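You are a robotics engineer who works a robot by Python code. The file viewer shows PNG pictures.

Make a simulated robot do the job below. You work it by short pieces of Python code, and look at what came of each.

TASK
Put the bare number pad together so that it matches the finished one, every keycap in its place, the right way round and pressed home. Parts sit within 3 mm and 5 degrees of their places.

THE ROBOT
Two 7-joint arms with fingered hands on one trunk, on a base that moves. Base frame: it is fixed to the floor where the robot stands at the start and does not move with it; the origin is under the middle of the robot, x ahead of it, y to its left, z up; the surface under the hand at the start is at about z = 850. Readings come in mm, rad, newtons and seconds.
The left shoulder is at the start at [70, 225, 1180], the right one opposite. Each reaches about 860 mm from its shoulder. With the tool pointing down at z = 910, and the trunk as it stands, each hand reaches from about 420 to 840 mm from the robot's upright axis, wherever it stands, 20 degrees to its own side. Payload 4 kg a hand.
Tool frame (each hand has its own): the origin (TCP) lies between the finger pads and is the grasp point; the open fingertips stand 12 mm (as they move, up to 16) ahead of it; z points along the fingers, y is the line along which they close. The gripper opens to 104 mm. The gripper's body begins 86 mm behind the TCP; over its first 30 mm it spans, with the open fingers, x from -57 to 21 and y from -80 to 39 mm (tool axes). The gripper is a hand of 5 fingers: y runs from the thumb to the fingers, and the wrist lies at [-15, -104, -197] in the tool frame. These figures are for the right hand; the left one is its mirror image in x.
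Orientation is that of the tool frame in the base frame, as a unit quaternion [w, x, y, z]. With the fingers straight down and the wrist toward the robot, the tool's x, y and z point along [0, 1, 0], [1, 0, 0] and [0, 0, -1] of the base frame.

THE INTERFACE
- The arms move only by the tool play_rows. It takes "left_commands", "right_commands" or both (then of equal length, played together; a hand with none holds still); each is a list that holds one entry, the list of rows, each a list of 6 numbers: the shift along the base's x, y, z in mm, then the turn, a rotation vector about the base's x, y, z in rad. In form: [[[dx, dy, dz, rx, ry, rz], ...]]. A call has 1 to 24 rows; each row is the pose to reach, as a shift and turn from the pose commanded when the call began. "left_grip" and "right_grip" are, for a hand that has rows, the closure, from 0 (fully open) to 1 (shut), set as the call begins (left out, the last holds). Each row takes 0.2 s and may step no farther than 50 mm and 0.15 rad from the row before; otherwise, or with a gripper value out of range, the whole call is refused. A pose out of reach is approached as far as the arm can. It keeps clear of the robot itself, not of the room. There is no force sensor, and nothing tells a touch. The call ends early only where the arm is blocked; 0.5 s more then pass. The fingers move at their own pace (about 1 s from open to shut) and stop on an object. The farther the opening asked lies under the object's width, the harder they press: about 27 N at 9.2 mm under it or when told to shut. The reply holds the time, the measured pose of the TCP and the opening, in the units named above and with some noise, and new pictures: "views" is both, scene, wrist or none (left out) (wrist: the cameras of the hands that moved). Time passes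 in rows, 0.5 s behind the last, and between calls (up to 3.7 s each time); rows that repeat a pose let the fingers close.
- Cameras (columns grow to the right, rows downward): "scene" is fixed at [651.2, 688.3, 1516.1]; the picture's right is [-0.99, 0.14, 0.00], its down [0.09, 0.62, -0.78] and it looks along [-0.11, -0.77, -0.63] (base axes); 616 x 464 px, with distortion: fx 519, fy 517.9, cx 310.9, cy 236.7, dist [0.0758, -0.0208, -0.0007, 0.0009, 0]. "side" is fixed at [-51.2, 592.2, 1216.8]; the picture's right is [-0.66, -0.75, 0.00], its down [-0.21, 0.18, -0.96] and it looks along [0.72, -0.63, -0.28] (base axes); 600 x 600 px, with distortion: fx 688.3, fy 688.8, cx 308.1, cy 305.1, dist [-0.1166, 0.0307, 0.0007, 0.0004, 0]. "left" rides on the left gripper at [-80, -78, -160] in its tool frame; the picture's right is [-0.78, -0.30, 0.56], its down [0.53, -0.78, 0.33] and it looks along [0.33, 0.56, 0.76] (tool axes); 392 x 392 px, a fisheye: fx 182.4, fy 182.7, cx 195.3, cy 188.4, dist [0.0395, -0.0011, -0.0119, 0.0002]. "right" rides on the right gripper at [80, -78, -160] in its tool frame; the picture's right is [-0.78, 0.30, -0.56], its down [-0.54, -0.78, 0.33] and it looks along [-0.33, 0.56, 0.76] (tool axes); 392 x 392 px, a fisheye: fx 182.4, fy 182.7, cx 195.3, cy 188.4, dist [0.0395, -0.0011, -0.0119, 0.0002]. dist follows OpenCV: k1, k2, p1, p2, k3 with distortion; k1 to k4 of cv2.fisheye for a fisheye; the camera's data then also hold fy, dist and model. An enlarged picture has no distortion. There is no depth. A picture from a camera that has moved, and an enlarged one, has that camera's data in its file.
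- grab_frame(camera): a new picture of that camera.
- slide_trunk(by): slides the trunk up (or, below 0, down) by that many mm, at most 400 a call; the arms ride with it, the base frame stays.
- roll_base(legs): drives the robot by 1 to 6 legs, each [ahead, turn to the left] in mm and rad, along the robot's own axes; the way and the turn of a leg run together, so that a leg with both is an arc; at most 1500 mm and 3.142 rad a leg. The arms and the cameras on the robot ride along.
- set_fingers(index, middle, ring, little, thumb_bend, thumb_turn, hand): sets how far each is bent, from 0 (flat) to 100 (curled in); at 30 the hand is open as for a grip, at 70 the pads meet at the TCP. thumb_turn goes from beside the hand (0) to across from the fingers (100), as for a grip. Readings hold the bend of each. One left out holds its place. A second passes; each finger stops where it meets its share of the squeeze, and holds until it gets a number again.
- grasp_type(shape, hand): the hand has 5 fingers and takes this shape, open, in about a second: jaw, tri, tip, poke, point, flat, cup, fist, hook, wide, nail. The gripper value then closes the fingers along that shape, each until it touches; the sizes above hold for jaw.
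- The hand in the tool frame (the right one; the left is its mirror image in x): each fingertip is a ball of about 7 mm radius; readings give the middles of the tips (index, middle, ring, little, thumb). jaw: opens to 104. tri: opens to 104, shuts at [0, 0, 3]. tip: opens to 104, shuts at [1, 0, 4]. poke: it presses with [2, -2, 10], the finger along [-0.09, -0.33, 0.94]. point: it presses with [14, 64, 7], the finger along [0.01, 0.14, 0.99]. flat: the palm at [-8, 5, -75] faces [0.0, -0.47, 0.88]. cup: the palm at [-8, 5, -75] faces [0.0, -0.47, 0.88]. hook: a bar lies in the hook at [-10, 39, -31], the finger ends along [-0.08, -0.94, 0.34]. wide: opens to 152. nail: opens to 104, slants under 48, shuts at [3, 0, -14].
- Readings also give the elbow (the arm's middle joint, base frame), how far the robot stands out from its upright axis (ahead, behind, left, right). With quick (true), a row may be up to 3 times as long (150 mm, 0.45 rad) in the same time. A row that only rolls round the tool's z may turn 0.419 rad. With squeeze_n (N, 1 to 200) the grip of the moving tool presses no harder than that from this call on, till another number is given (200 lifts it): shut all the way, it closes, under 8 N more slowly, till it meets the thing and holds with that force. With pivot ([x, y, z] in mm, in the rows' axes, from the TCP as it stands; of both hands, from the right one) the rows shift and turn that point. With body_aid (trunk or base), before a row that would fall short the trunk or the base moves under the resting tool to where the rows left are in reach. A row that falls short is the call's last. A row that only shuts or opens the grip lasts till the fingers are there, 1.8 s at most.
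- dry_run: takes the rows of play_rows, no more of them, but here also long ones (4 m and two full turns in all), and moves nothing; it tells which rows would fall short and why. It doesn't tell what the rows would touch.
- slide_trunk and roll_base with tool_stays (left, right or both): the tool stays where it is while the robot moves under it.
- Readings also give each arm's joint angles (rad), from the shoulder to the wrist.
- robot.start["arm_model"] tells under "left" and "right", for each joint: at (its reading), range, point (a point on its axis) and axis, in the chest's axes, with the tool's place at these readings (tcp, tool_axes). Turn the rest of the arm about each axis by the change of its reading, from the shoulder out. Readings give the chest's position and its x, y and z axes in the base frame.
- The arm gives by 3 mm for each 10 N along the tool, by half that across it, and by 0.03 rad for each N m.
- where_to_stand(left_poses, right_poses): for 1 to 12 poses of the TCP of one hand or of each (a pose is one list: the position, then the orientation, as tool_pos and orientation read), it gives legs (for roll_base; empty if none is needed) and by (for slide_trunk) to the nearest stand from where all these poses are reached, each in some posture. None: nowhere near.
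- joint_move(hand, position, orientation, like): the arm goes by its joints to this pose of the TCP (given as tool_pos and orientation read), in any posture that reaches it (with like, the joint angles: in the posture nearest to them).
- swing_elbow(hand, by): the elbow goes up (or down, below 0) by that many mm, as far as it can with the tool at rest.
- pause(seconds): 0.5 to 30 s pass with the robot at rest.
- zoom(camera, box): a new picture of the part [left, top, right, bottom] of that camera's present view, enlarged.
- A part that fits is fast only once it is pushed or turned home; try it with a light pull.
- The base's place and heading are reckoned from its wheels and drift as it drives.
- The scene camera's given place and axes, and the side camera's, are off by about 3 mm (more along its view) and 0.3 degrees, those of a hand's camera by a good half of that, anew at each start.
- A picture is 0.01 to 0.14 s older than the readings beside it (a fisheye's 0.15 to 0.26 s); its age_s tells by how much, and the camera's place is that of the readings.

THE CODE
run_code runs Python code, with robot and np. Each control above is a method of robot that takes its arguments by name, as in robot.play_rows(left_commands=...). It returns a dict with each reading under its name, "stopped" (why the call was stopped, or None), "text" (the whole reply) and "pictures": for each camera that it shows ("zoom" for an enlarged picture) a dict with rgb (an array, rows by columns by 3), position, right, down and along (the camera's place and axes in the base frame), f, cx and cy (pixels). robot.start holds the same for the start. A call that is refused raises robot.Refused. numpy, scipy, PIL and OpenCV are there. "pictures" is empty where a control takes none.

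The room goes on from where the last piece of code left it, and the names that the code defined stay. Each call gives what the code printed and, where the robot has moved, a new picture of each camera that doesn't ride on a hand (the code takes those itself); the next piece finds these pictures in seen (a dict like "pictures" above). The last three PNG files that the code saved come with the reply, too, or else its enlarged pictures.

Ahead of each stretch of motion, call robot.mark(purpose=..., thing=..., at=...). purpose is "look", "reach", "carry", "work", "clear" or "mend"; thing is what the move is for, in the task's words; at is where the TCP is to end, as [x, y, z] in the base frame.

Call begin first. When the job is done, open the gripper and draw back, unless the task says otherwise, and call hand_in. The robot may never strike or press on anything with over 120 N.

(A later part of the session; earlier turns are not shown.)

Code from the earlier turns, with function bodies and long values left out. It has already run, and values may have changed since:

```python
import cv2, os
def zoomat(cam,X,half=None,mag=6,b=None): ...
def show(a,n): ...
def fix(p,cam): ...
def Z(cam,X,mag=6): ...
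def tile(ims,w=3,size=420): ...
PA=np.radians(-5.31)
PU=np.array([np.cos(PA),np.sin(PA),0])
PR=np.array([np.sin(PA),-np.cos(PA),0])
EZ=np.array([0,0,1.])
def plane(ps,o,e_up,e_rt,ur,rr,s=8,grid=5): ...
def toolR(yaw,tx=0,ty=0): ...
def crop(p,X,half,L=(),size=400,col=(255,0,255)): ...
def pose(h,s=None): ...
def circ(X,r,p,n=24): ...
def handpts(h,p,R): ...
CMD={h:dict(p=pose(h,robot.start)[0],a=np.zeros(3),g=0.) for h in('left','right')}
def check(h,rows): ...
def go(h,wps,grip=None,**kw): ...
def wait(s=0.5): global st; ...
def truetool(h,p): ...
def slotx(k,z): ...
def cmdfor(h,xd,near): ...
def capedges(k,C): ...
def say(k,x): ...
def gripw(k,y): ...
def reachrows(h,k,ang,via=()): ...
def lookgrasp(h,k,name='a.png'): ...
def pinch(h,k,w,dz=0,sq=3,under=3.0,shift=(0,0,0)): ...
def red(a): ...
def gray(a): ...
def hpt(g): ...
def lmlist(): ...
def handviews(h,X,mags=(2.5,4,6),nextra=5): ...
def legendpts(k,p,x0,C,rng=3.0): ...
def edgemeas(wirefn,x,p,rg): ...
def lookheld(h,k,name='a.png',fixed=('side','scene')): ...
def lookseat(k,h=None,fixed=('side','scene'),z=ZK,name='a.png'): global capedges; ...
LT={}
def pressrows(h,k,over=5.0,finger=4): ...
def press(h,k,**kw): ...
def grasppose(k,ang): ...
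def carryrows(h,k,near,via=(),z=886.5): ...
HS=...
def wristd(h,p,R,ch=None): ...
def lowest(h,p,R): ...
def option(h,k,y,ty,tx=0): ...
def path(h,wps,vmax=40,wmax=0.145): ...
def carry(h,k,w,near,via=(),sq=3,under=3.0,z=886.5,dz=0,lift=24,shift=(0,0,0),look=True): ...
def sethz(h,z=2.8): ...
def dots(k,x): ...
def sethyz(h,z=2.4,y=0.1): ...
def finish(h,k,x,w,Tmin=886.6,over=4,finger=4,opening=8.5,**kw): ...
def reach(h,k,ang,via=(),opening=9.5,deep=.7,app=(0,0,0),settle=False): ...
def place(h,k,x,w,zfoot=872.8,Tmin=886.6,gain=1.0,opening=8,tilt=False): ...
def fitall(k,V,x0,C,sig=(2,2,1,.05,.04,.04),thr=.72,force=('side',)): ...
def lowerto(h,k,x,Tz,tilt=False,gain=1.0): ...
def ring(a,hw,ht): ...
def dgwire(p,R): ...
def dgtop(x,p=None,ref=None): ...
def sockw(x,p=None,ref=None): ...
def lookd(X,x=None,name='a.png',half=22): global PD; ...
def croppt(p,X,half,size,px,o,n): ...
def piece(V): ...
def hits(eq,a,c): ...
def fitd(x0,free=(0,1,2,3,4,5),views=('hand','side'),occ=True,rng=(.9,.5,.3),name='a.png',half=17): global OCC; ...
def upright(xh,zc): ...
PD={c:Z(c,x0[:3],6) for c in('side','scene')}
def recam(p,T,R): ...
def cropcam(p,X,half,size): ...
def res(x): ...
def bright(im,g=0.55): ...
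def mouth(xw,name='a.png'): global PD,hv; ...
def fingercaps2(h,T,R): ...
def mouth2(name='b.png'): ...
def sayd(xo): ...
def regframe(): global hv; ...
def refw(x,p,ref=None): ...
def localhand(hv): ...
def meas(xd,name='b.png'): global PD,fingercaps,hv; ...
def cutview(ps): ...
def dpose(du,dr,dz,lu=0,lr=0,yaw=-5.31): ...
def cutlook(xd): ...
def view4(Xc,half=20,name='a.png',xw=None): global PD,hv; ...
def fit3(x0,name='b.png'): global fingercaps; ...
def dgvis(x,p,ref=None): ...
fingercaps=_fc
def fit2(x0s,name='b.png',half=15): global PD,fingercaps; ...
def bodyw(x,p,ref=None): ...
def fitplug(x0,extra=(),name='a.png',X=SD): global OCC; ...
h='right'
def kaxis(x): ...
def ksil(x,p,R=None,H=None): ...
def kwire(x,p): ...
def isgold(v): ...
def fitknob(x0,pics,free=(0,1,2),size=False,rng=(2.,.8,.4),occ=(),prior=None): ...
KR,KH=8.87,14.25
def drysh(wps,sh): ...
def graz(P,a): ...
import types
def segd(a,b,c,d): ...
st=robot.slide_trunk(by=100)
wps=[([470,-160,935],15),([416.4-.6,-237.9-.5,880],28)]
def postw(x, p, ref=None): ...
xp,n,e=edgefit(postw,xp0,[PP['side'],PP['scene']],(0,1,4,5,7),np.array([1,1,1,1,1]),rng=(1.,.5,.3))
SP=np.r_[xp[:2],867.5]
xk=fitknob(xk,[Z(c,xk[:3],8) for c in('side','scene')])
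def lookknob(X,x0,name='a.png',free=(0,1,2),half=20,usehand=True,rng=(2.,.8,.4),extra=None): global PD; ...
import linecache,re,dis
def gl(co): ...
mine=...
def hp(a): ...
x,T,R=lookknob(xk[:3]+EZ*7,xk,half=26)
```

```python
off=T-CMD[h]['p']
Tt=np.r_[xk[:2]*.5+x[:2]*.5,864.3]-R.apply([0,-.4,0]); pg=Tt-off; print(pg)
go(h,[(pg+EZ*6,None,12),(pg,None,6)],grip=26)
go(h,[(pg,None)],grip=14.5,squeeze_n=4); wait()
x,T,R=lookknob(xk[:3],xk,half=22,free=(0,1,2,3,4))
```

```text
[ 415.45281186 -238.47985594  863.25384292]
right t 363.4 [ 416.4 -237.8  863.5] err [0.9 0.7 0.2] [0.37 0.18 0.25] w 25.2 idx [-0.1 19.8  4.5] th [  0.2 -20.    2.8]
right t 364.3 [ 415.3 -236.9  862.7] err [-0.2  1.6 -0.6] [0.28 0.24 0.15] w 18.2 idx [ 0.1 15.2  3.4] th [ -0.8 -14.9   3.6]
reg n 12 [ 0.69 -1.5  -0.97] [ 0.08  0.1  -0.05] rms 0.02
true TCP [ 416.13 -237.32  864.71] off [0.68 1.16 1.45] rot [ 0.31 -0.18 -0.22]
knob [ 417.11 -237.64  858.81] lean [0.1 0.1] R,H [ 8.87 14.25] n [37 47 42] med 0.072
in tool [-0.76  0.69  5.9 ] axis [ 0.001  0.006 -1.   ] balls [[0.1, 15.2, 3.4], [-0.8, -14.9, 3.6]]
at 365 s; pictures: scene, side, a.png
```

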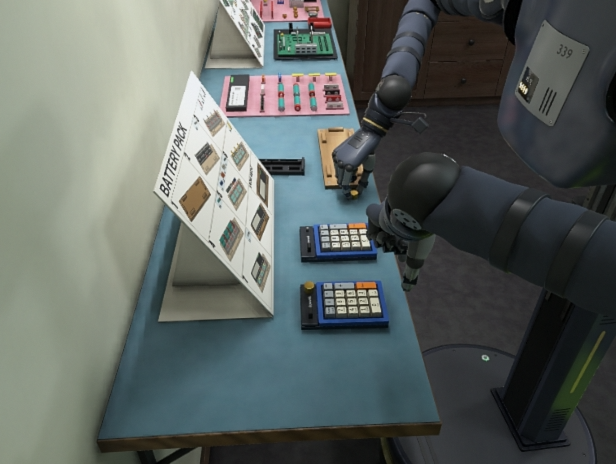

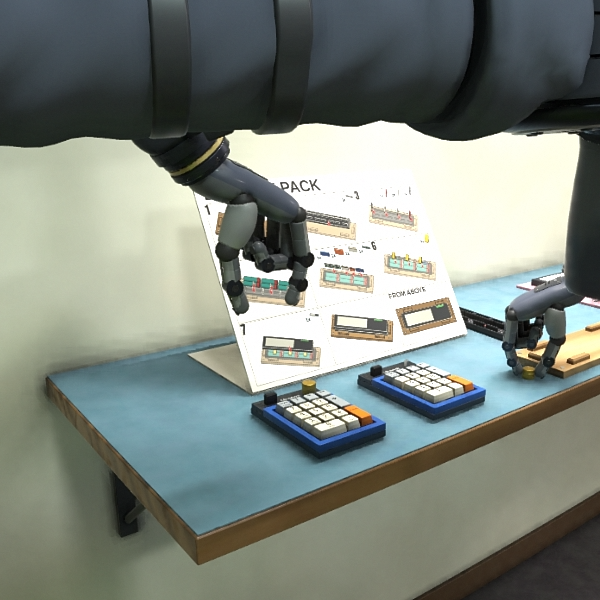

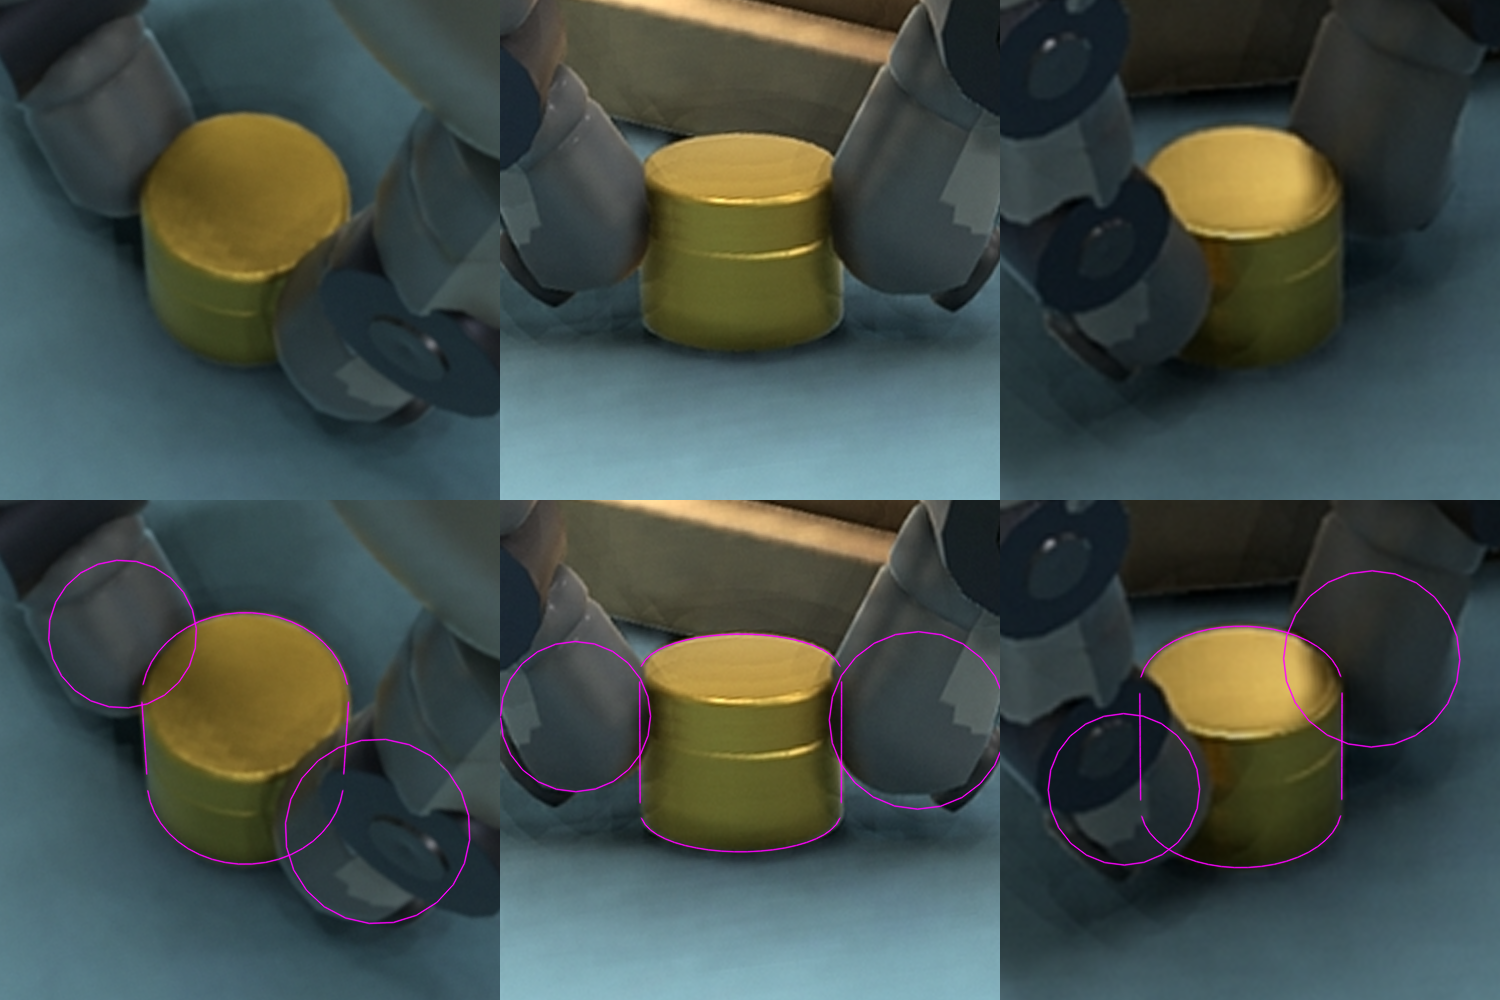

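```python
KT=R.inv().apply(x[:3]-T); KA=R.inv().apply(kaxis(x))
p0=CMD[h]['p'].copy()
for P_,a_ in (([505,-165,930],(15,15,42)),([505,-165,930],(10,20,40)),([505,-165,930],(10,20,35))):
    wps=[(p0+EZ*8,None,8),(p0+[8,4,26],None,20),(P_,a_,22)]
    print(a_,graz(P_,a_),lowest if 0 else min((handpts(h,p_,toolR(*q_))[0][:,2]-HS[:,3]).min() for p_,q_ in path(h,wps)[3:]))
    if check(h,path(h,wps)): break
```

```text
(15, 15, 42) 26.937717468191266 884.3714482170423
rows 9 sign 64 wall 256 every row is in reach
at 365 s; pictures: scene, side
```

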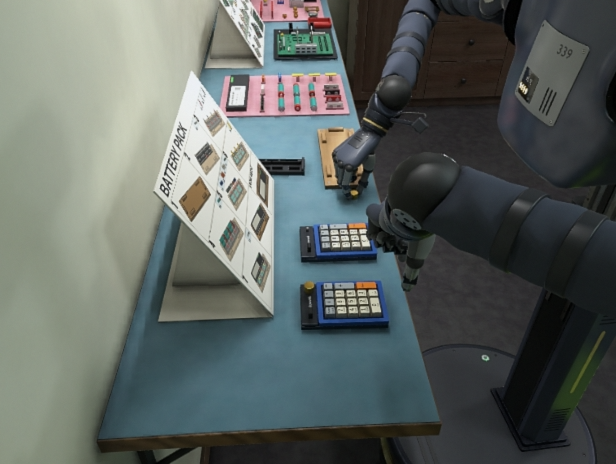

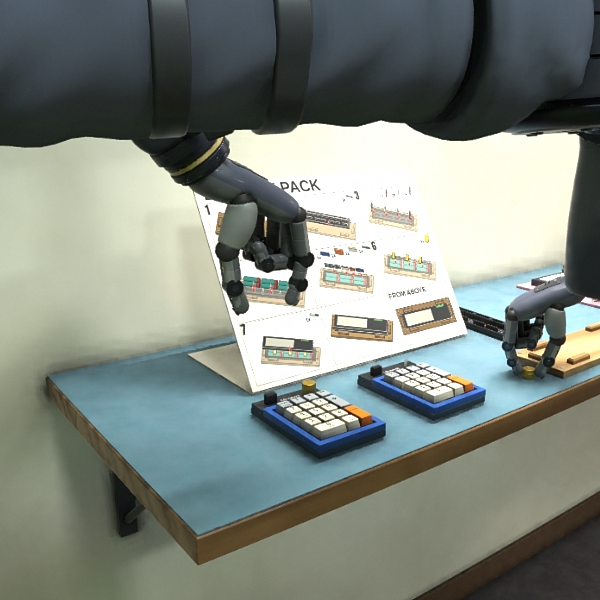

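```python
robot.mark(purpose='carry',thing='knob',at=[505,-165,930])
go(h,wps); wait()
Tn,Rn=pose(h); Tn=CMD[h]['p']+np.array([.7,1.1,1.4]); ax_=Rn.apply(KA)
rv=np.cross(EZ,ax_); rv=rv/np.linalg.norm(rv)*np.arccos(ax_[2]); x0=np.r_[Tn+Rn.apply(KT),rv[:2]]
PT={c:Z(c,x0[:3],8) for c in('side','scene')}; PT['left']=fix(zoomat('left',x0[:3],mag=8),'left')
x=fitknob(x0,[PT['side'],PT['scene']],free=(0,1,2,3,4))
a_=kaxis(x); ex=Rn.apply([1,0,0]); ex-=a_*(ex@a_); ex/=np.linalg.norm(ex); ey=np.cross(-a_,ex)
bot=x[:3]-a_*KH/2
show(tile([bright(crop(PT[c],x[:3],16,kwire(x,PT[c]) if c=='scene' else (),600),.7) for c in PT]+[bright(plane(PT[c],bot,ex,ey,(-10,10),(-10,10),30,0),.7) for c in('side','left')],3,520),'a.png')
```

```text
right t 367.2 [ 504.5 -163.7  930.6] err [-0.5  1.3  0.6] [ 0.18 -0.03  0.29] w 17.1 idx [ 0.1 15.2  3.4] th [ -0.2 -14.1   2.9]
knob [ 504.13 -160.64  926.59] lean [23.8 30.7] R,H [ 8.87 14.25] n [51 55] med 0.105
at 368 s; pictures: scene, side, a.png
```

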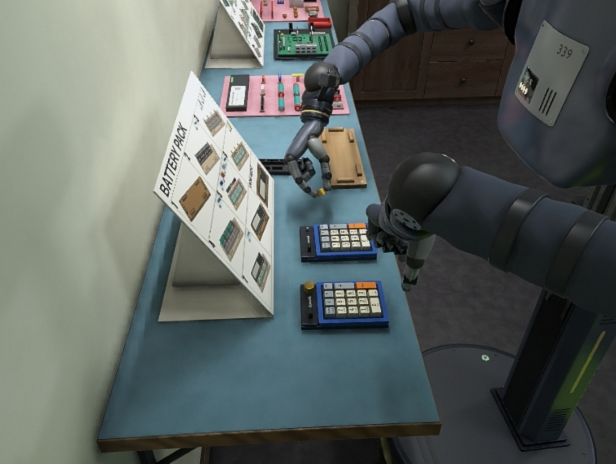

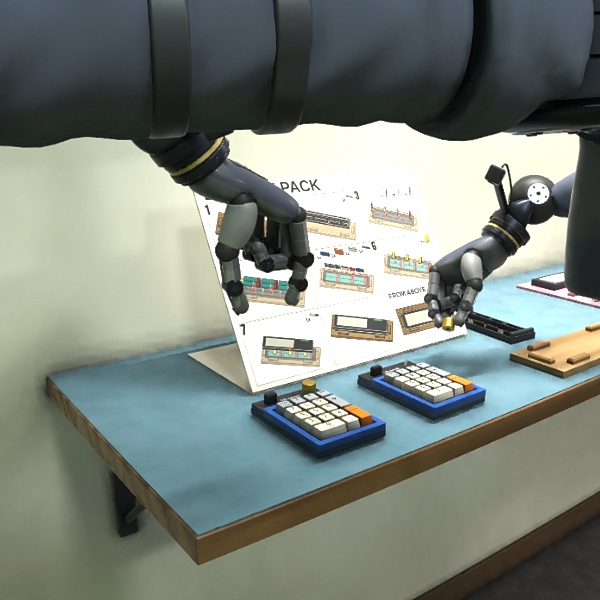

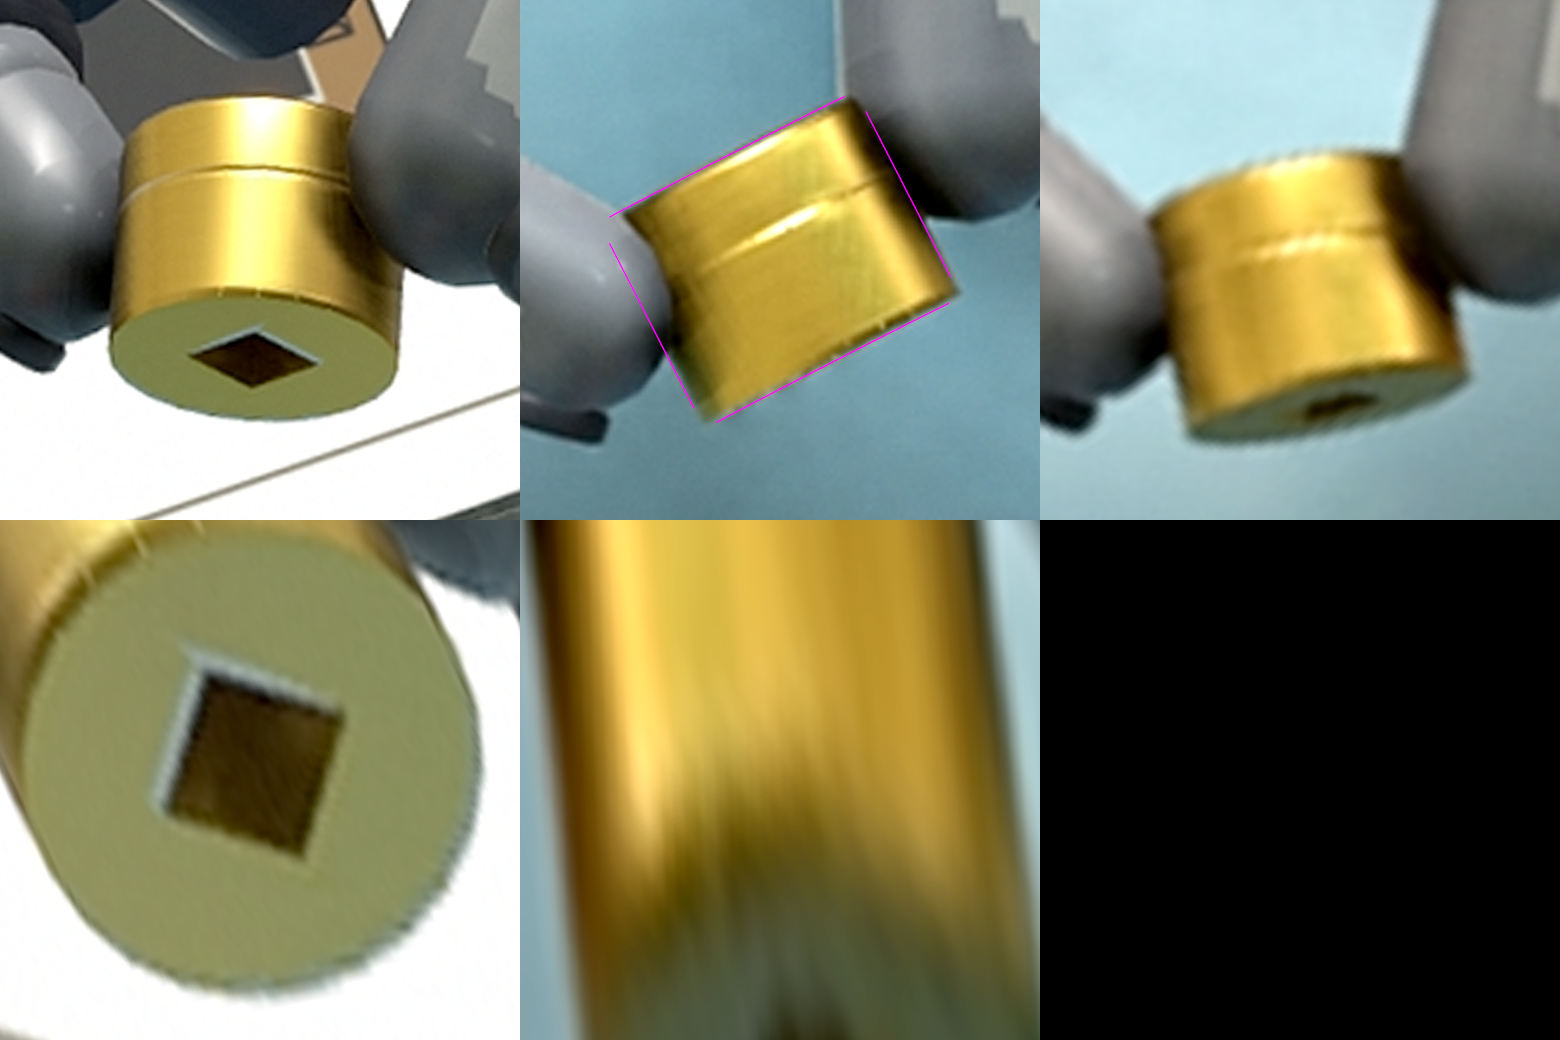

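```python
PT['side2']=Z('side',x[:3],12)
print('tool axis vs knob',Rn.inv().apply(kaxis(x)).round(3),Rn.inv().apply(x[:3]-Tn).round(2))
def holew(y,p,ref=None):
    c=bot+ex*y[0]+ey*y[1]; u=np.cos(y[2])*ey-np.sin(y[2])*ex; v=np.cos(y[2])*ex+np.sin(y[2])*ey
    C=[c+(a*u*y[3]+b*v*y[4]) for a,b in((1,1),(1,-1),(-1,-1),(-1,1))]
    return [(C[i]+(C[(i+1)%4]-C[i])*t,C[i]+(C[(i+1)%4]-C[i])*(t+.4)) for i in range(4) for t in(.1,.5)]
for key in('side','side2'):
    im=plane(PT[key],bot,ex,ey,(-10,10),(-10,10),30,0).astype(np.float32)
    g=im[...,1]; m=(g<(np.median(g[280:320,280:320])+np.median(g[450:500,250:350]))/2)
    from scipy.ndimage import label
    lb,_=label(m); m=(lb==lb[300,300]).astype(np.uint8); cn=max(cv2.findContours(m,0,1)[1 if cv2.__version__[0]=='3' else 0],key=len)[:,0].astype(float)
    c0=cn.mean(0); ang=np.degrees(np.arctan2(*(cn-c0).T[::-1])); out=[]
    for s0 in(17,107,197,287):
        sel=np.abs((ang-s0+180)%360-180)<32; vx,vy,_,_=cv2.fitLine(cn[sel].astype(np.float32),cv2.DIST_L2,0,.01,.01).ravel(); out.append((round(np.degrees(np.arctan2(vy,vx))%90,1),round(abs((cn[sel].mean(0)-c0)@[-vy,vx])/30,2)))
    print(key,out,(c0-300)/30)
show(tile([bright(crop(PT['side2'],bot,10,(),700),.8),bright(plane(PT['side2'],bot,ex,ey,(-10,10),(-10,10),35,0),.8)],2,700),'a.png')
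```

```text
tool axis vs knob [ 0.028  0.007 -1.   ] [-0.58  0.6   5.97]
side [(np.float32(16.3), np.float64(2.77)), (np.float32(18.2), np.float64(2.85)), (np.float32(16.2), np.float64(2.81)), (np.float32(17.9), np.float64(2.84))] [-0.19853249 -0.63438155]
side2 [(np.float32(17.6), np.float64(2.8)), (np.float32(17.9), np.float64(2.86)), (np.float32(16.2), np.float64(2.78)), (np.float32(18.1), np.float64(2.82))] [-0.23265413 -0.57842215]
at 368 s; pictures: a.png
```

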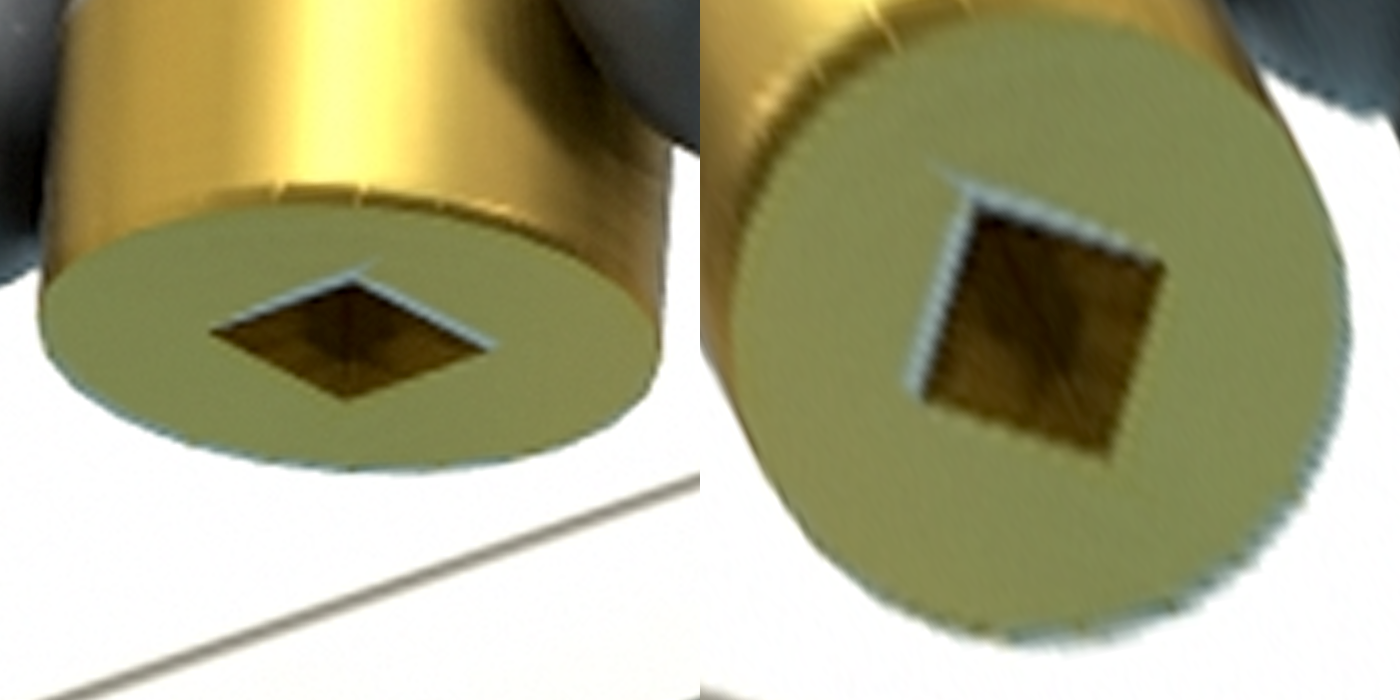

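```python
HA=17.3; KT=np.array([-.65,.62,5.93]); a_=np.array([12.0,0,0])
pt=SP*[1,1,0]+EZ*(879.2+KH/2)-toolR(*a_).apply(KT)-np.array([.7,.9,1.4])
wps=[(pt+[-3,-5,18],a_,22),(pt+EZ*5,a_,14),(pt,a_,6)]
print(pt,[round((handpts(h,p_,toolR(*q_))[0][:,2]-HS[:,3]).min()) for p_,q_ in path(h,wps)])
robot.mark(purpose='carry',thing='knob',at=(pt-EZ*7).round().tolist())
if check(h,path(h,wps)):
    go(h,wps); wait()
    def sayk(x,T,R):
        a=kaxis(x); b=x[:3]-a*KH/2; yy=R.apply([-np.sin(np.radians(HA)),np.cos(np.radians(HA)),0])
        print('foot du %.2f dr %.2f z %.2f lean'%((b-SP)@PU,(b-SP)@PR,b[2]),np.degrees([a@PU,a@PR]).round(1),'hole yaw err %.1f'%(np.degrees(np.arctan2(yy[1],yy[0])-PA)))
        return b
    x,T,R=lookknob(SP+EZ*14,np.r_[SP[:2],879.2+KH/2,0,0],half=20,free=(0,1,2,3,4),extra=lambda p:postw(xp,p)); b=sayk(x,T,R)
```

```text
[ 537.08578545 -114.71000712  890.855     ] [913, 910, 907, 904, 901, 898, 891, 885, 880]
rows 9 sign 48 wall 251 every row is in reach
right t 369.7 [ 537.8 -114.   891.4] err [0.7 0.7 0.5] [0.16 0.02 0.5 ] w 17.1 idx [ 0.1 15.2  3.4] th [ -0.2 -14.1   2.9]
reg n 12 [-0.4  -1.8   0.41] [-0.03  0.07  0.03] rms 0.03
true TCP [ 536.91 -114.61  892.55] off [-0.18  0.1   1.69] rot [-0.05 -0.29  0.12]
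knob [ 538.09 -115.22  885.61] lean [0.  0.6] R,H [ 8.87 14.25] n [36 48 45] med 0.065
in tool [-0.83  1.    6.95] axis [-0.012  0.002 -1.   ] balls [[0.1, 15.2, 3.4], [-0.2, -14.1, 2.9]]
foot du -0.35 dr 0.86 z 878.49 lean [0.  0.6] hole yaw err 0.1
at 370 s; pictures: scene, side, a.png
```

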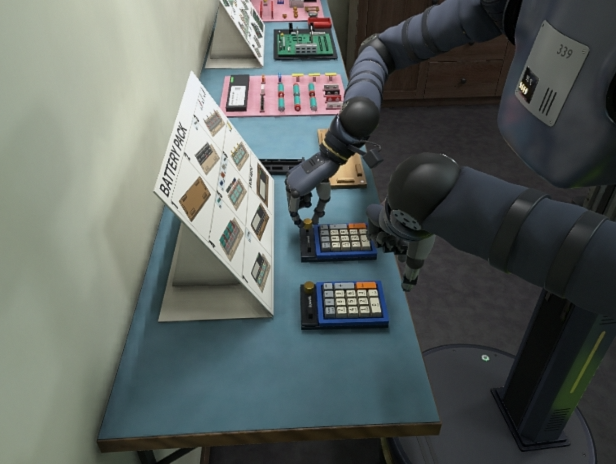

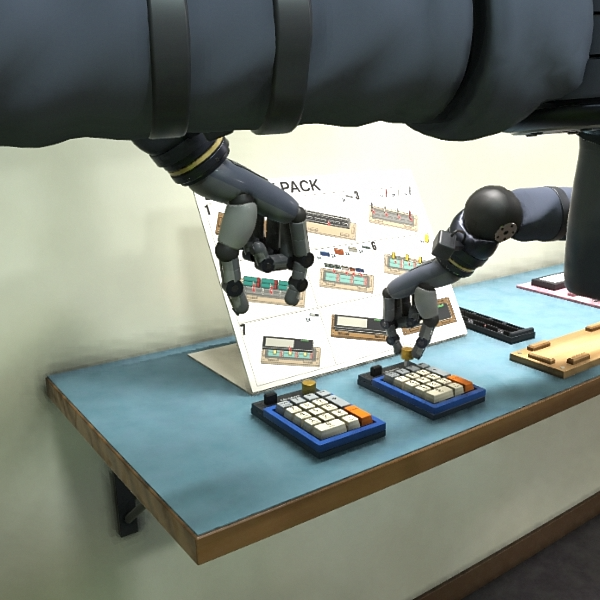

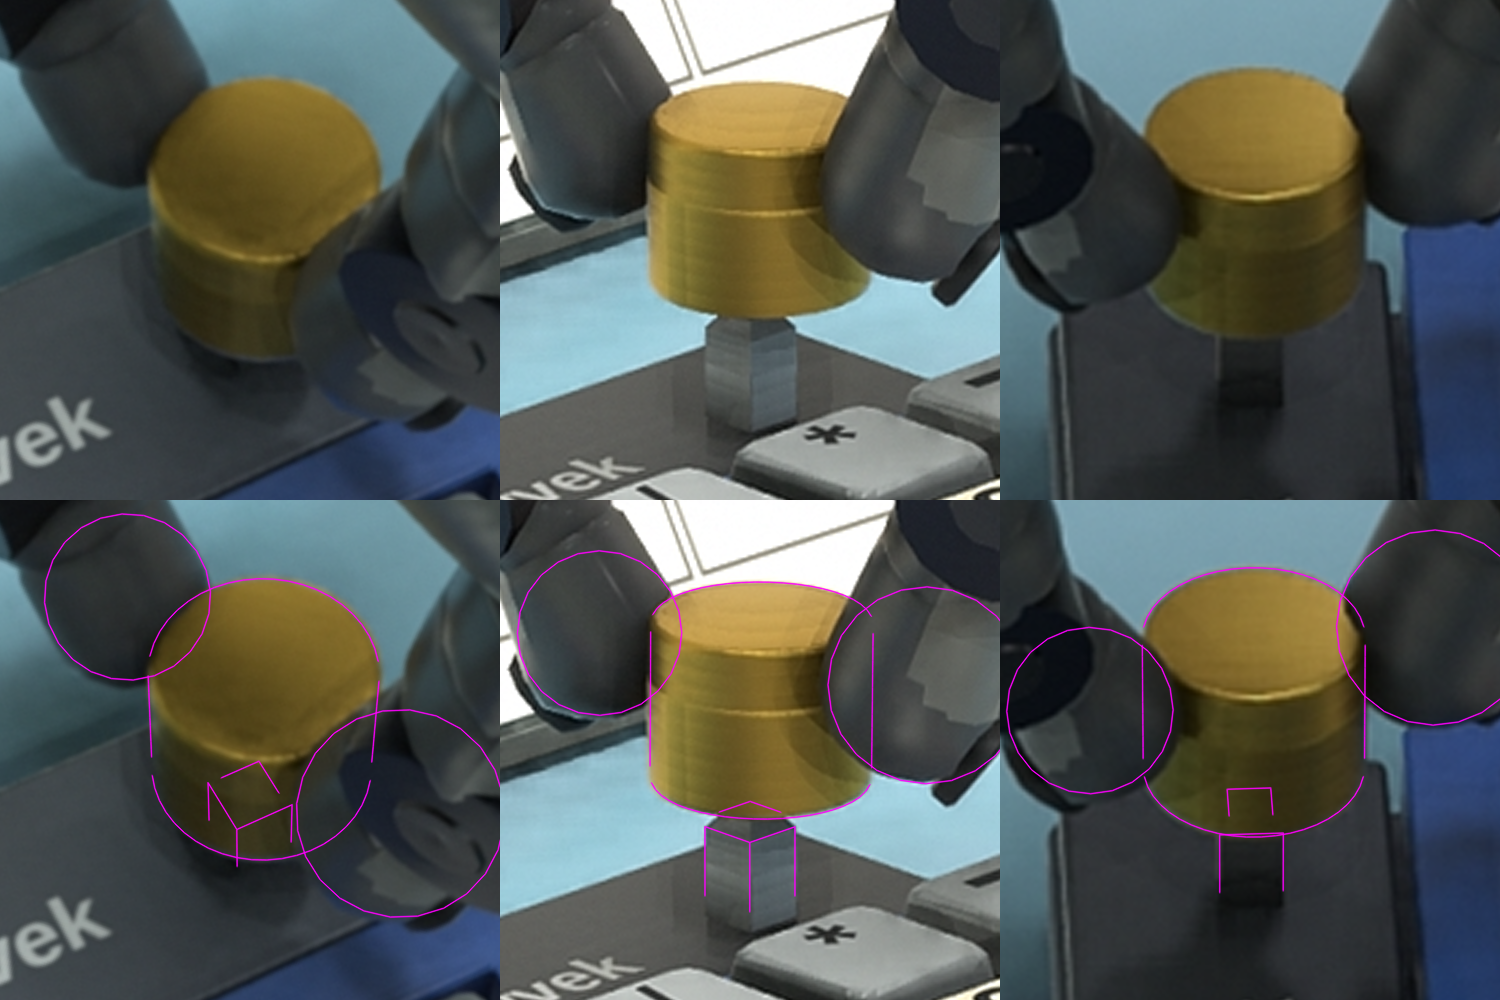

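```python
pt=CMD[h]['p']+np.r_[(SP-b)[:2],0]
go(h,[(pt-EZ*1.0,None),(pt-EZ*2.6,None)]); wait()
x,T,R=lookknob(SP+EZ*13,np.r_[SP[:2],875.9+KH/2,0,0],half=20,free=(0,1,2,3,4),extra=lambda p:postw(xp,p)); b=sayk(x,T,R)
```

```text
right t 371.0 [ 537.8 -112.8  889. ] err [0.3 1.1 0.7] [ 0.25 -0.06  0.5 ] w 17.1 idx [ 0.1 15.2  3.4] th [ -0.2 -14.1   2.9]
reg n 12 [ 0.87 -0.9  -0.19] [-0.07  0.07  0.04] rms 0.04
true TCP [ 537.39 -113.35  890.25] off [-0.12  0.54  2.  ] rot [ 0.02 -0.34  0.1 ]
knob [ 538.61 -114.11  883.06] lean [ 1.  -0.7] R,H [ 8.87 14.25] n [38 45 40] med 0.087
in tool [-0.99  0.99  7.2 ] axis [ 0.006  0.027 -1.   ] balls [[1.6, 14.7, 4.5], [-0.7, -13.5, 2.5]]
foot du -0.06 dr -0.13 z 875.94 lean [ 1.  -0.7] hole yaw err 0.1
at 372 s; pictures: scene, side, a.png
```

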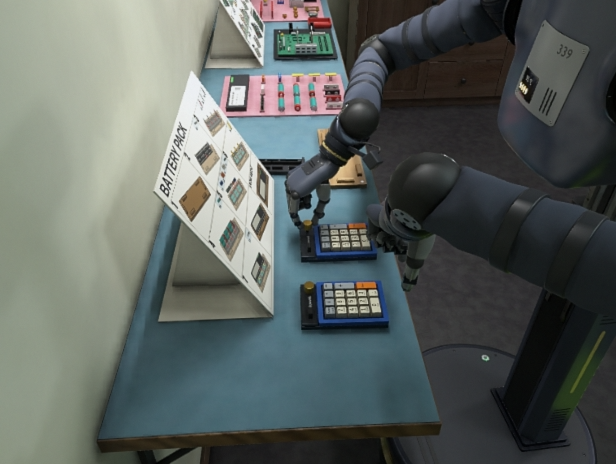

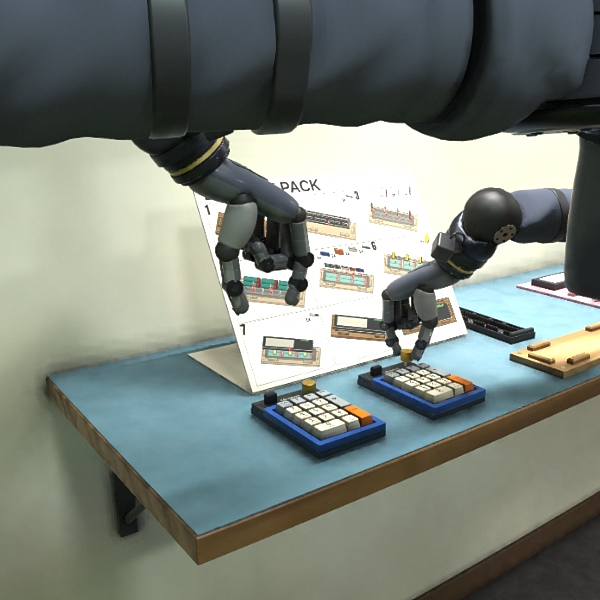

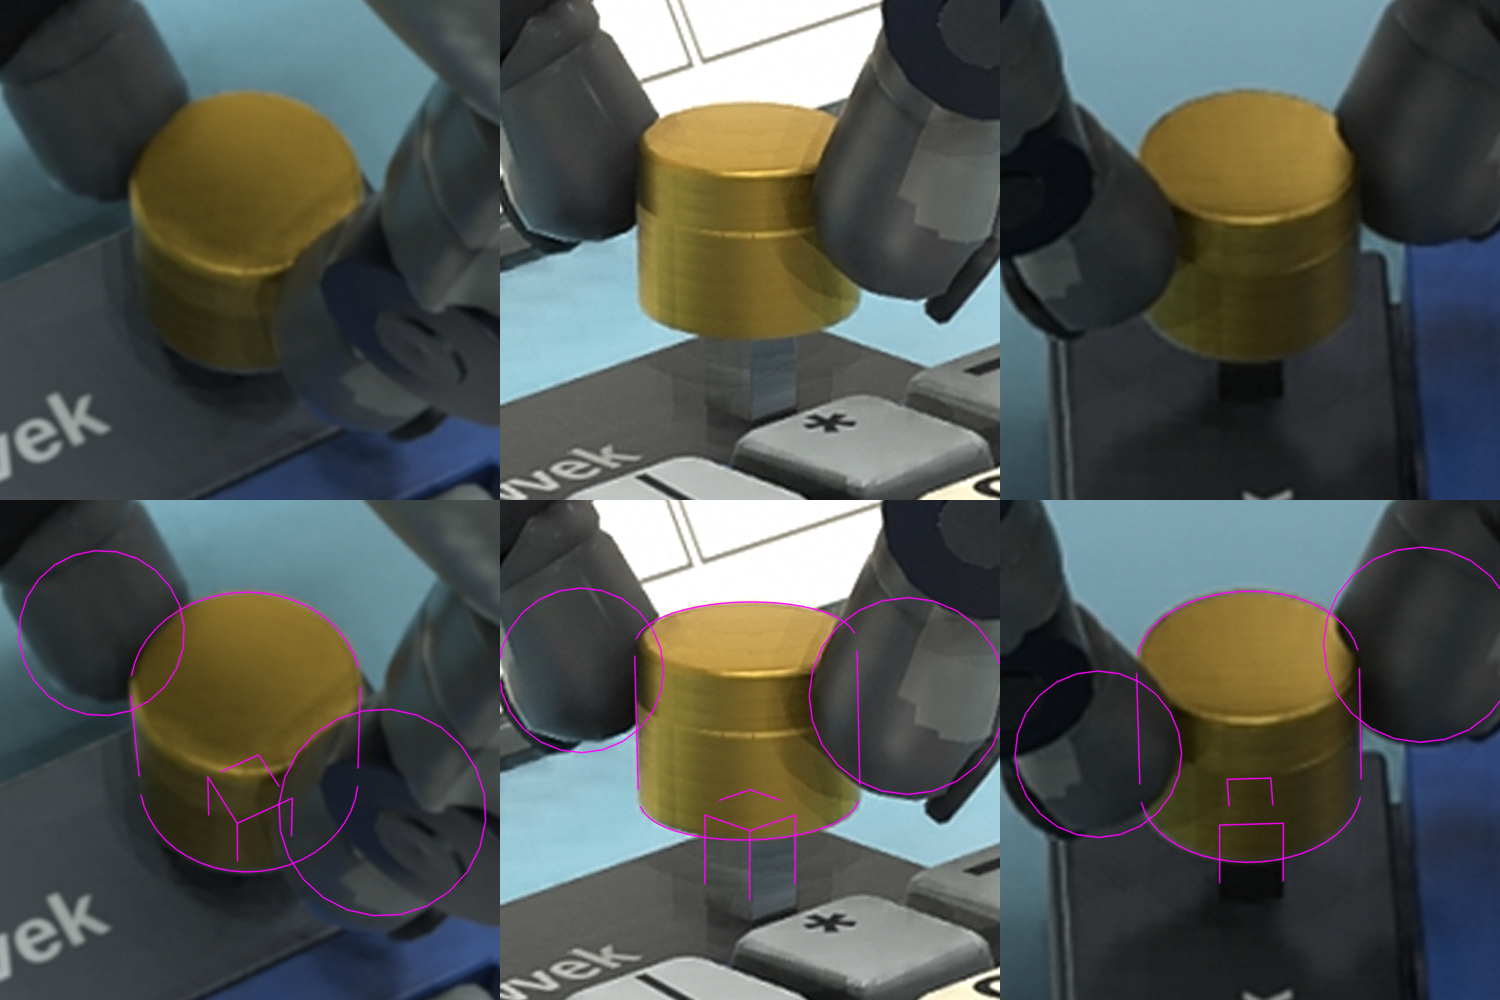

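```python
pt=CMD[h]['p'].copy()
go(h,[(pt-EZ*4.2,None,1.5)]); wait()
x,T,R=lookknob(SP+EZ*11,np.r_[SP[:2],873+KH/2,0,0],half=20,free=(0,1,2,3,4),rng=(3,1.5,.8,.4),extra=lambda p:postw(xp,p)); b=sayk(x,T,R)
```

```text
right t 372.6 [ 538.3 -112.5  884.5] err [0.8 1.4 0.4] [ 0.25 -0.06  0.5 ] w 15.4 idx [ 0.7 15.   3.6] th [  0.3 -13.6   2.7]
reg n 12 [-1.29 -1.82  0.15] [-0.06  0.09  0.05] rms 0.02
true TCP [ 537.61 -113.28  885.74] off [0.09 0.61 1.68] rot [ 0.05 -0.26  0.09]
knob [ 538.92 -114.18  878.42] lean [ 0.5 -0.8] R,H [ 8.87 14.25] n [36 48 37] med 0.107
in tool [-1.15  1.06  7.32] axis [ 0.011  0.017 -1.   ] balls [[0.5, 15.3, 4.1], [0.3, -13.6, 2.7]]
foot du 0.32 dr -0.07 z 871.30 lean [ 0.5 -0.8] hole yaw err 0.1
at 373 s; pictures: scene, side, a.png
```

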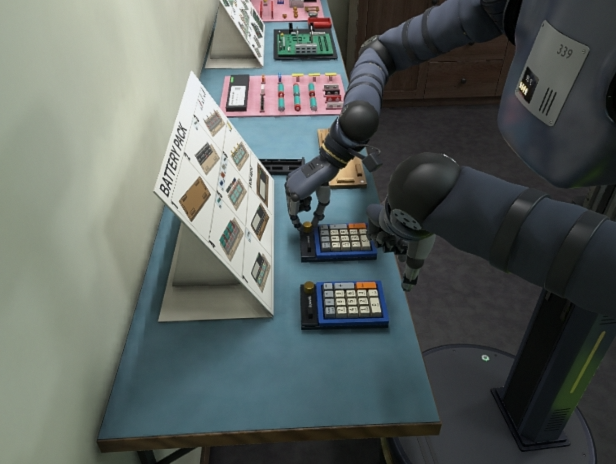

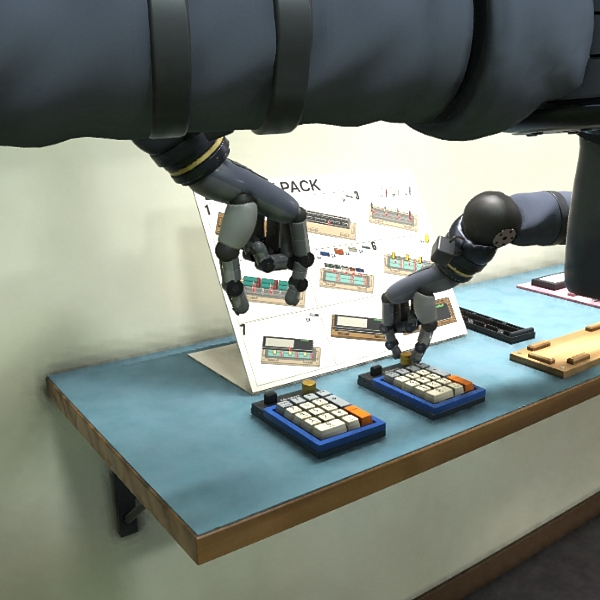

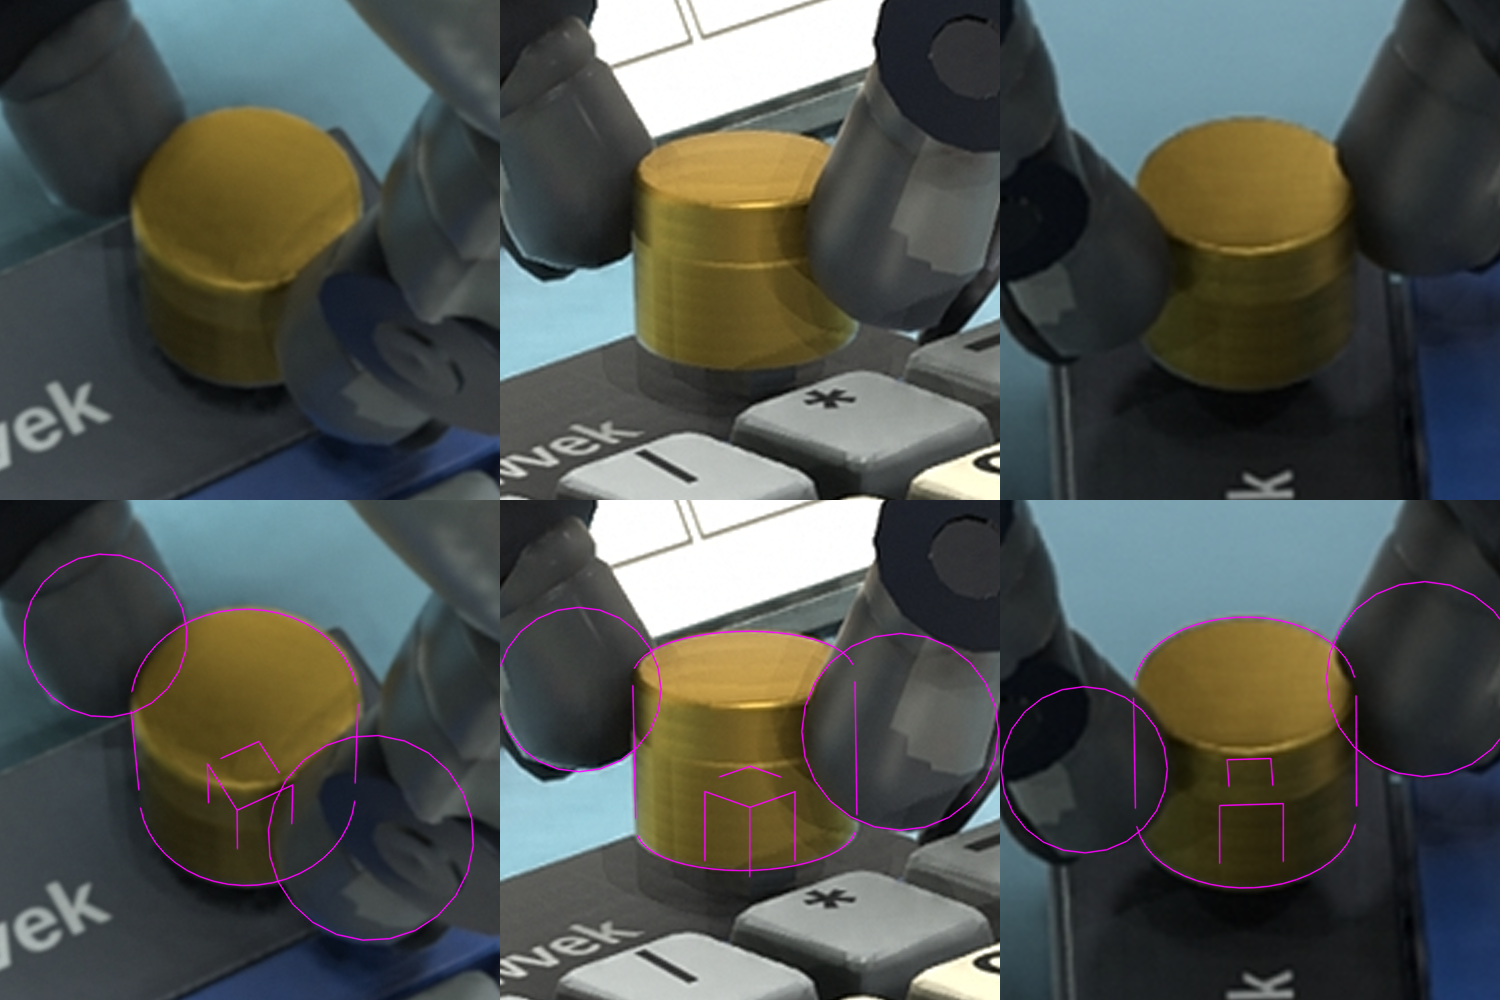

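```python
p0=CMD[h]['p'].copy(); ty_=CMD[h]['R'].apply([0,1,0])
go(h,[(p0+ty_*1.0,None)],grip=21.5)
off=T-p0
q=SP*[1,1,0]+EZ*(881.75+8.5)-CMD[h]['R'].apply([0,-(21.5/2+7.3+1.2),3.0])-off
print(q)
wps=[(np.r_[(p0+ty_)[:2],q[2]+3.5],None,8),(q+EZ*3.5,None,20)]
robot.mark(purpose='work',thing='knob',at=q.round().tolist())
check(h,path(h,wps+[(q-EZ*5,None)]))
xa=fitknob(np.r_[SP[:2],874.6,0,0],[Z(c,SP+EZ*7,7) for c in('side','scene')],free=(0,1,2),occ=[(b_,r+.8) for b_,r in fingercaps(h,T+ty_,R)],rng=(3,1.5,.8,.4))
```

```text
right t 373.8 [ 538.3 -111.6  884.8] err [-0.2  2.1  0.7] [ 0.25 -0.06  0.5 ] w 18.2 idx [ 1.5 16.4  4.1] th [  0.7 -16.8   2.5]
[ 557.26209642 -110.92040641  891.56853263]
rows 4 sign 29 wall 236 every row is in reach
knob [ 538.96 -114.17  874.13] lean [0. 0.] R,H [ 8.87 14.25] n [43 45] med 0.069
at 374 s; pictures: scene, side, 2028_zoom.png, 2029_zoom.png
```

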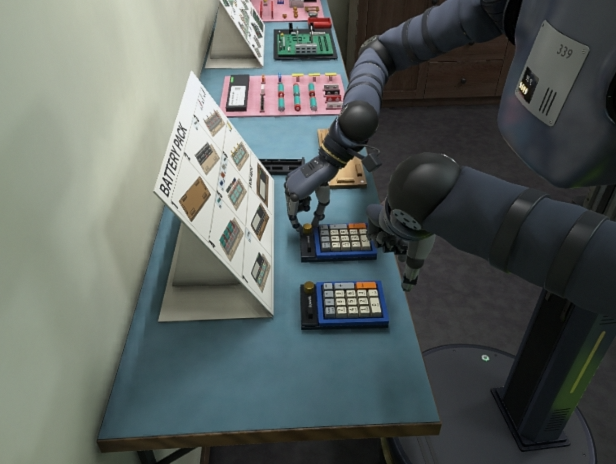

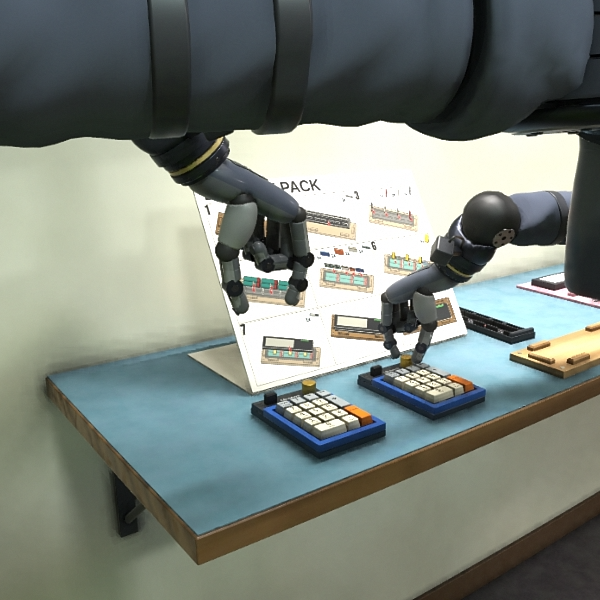

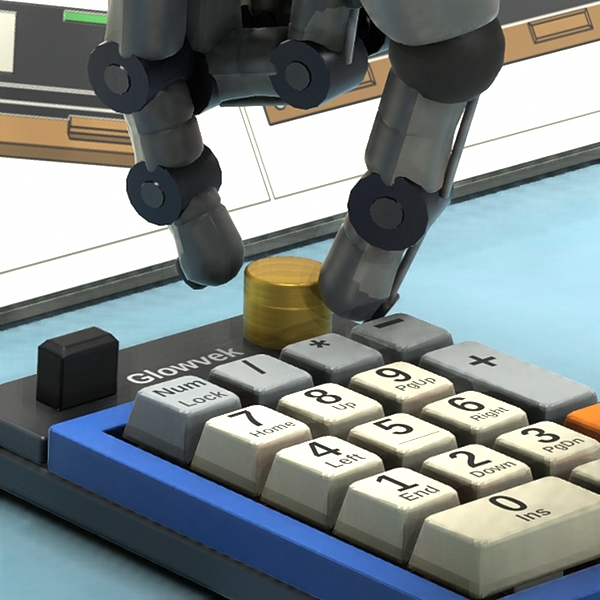

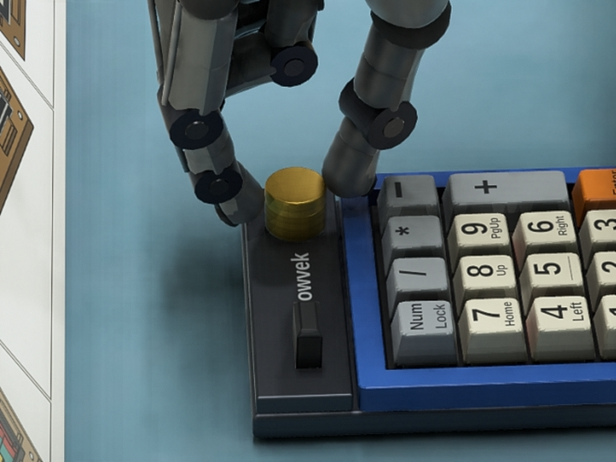

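```python
q[2]-=.4
go(h,wps+[(q-EZ*5.5,None,4.5),(q-EZ*5.5,None),(q+EZ*8,None,14)]); 
T,R=pose(h)
def seeknob():
    ps=[Z(c,SP+EZ*7,8) for c in('side','scene')]; T,R=pose(h)
    x=fitknob(np.r_[SP[:2],874.4,0,0],ps,free=(0,1,2),occ=[(b_,r+.8) for b_,r in fingercaps(h,T+[0,0,1.3],R)])
    print('du %.2f dr %.2f'%((x[:3]-SP)@PU,(x[:3]-SP)@PR))
    show(tile([crop(p,SP+EZ*7,18,kwire(x,p),600) for p in ps],2,600),'a.png'); return x
xa=seeknob()
```

```text
right t 375.9 [ 556.3 -110.9  899. ] err [-1.   0.  -0.2] [ 0.25 -0.06  0.5 ] w 21.8 idx [ 0.3 17.5  4.1] th [  1.  -18.9   2.9]
knob [ 538.55 -114.35  874.54] lean [0. 0.] R,H [ 8.87 14.25] n [55 48] med 0.065
du 0.02 dr 0.03
at 376 s; pictures: scene, side, a.png
```

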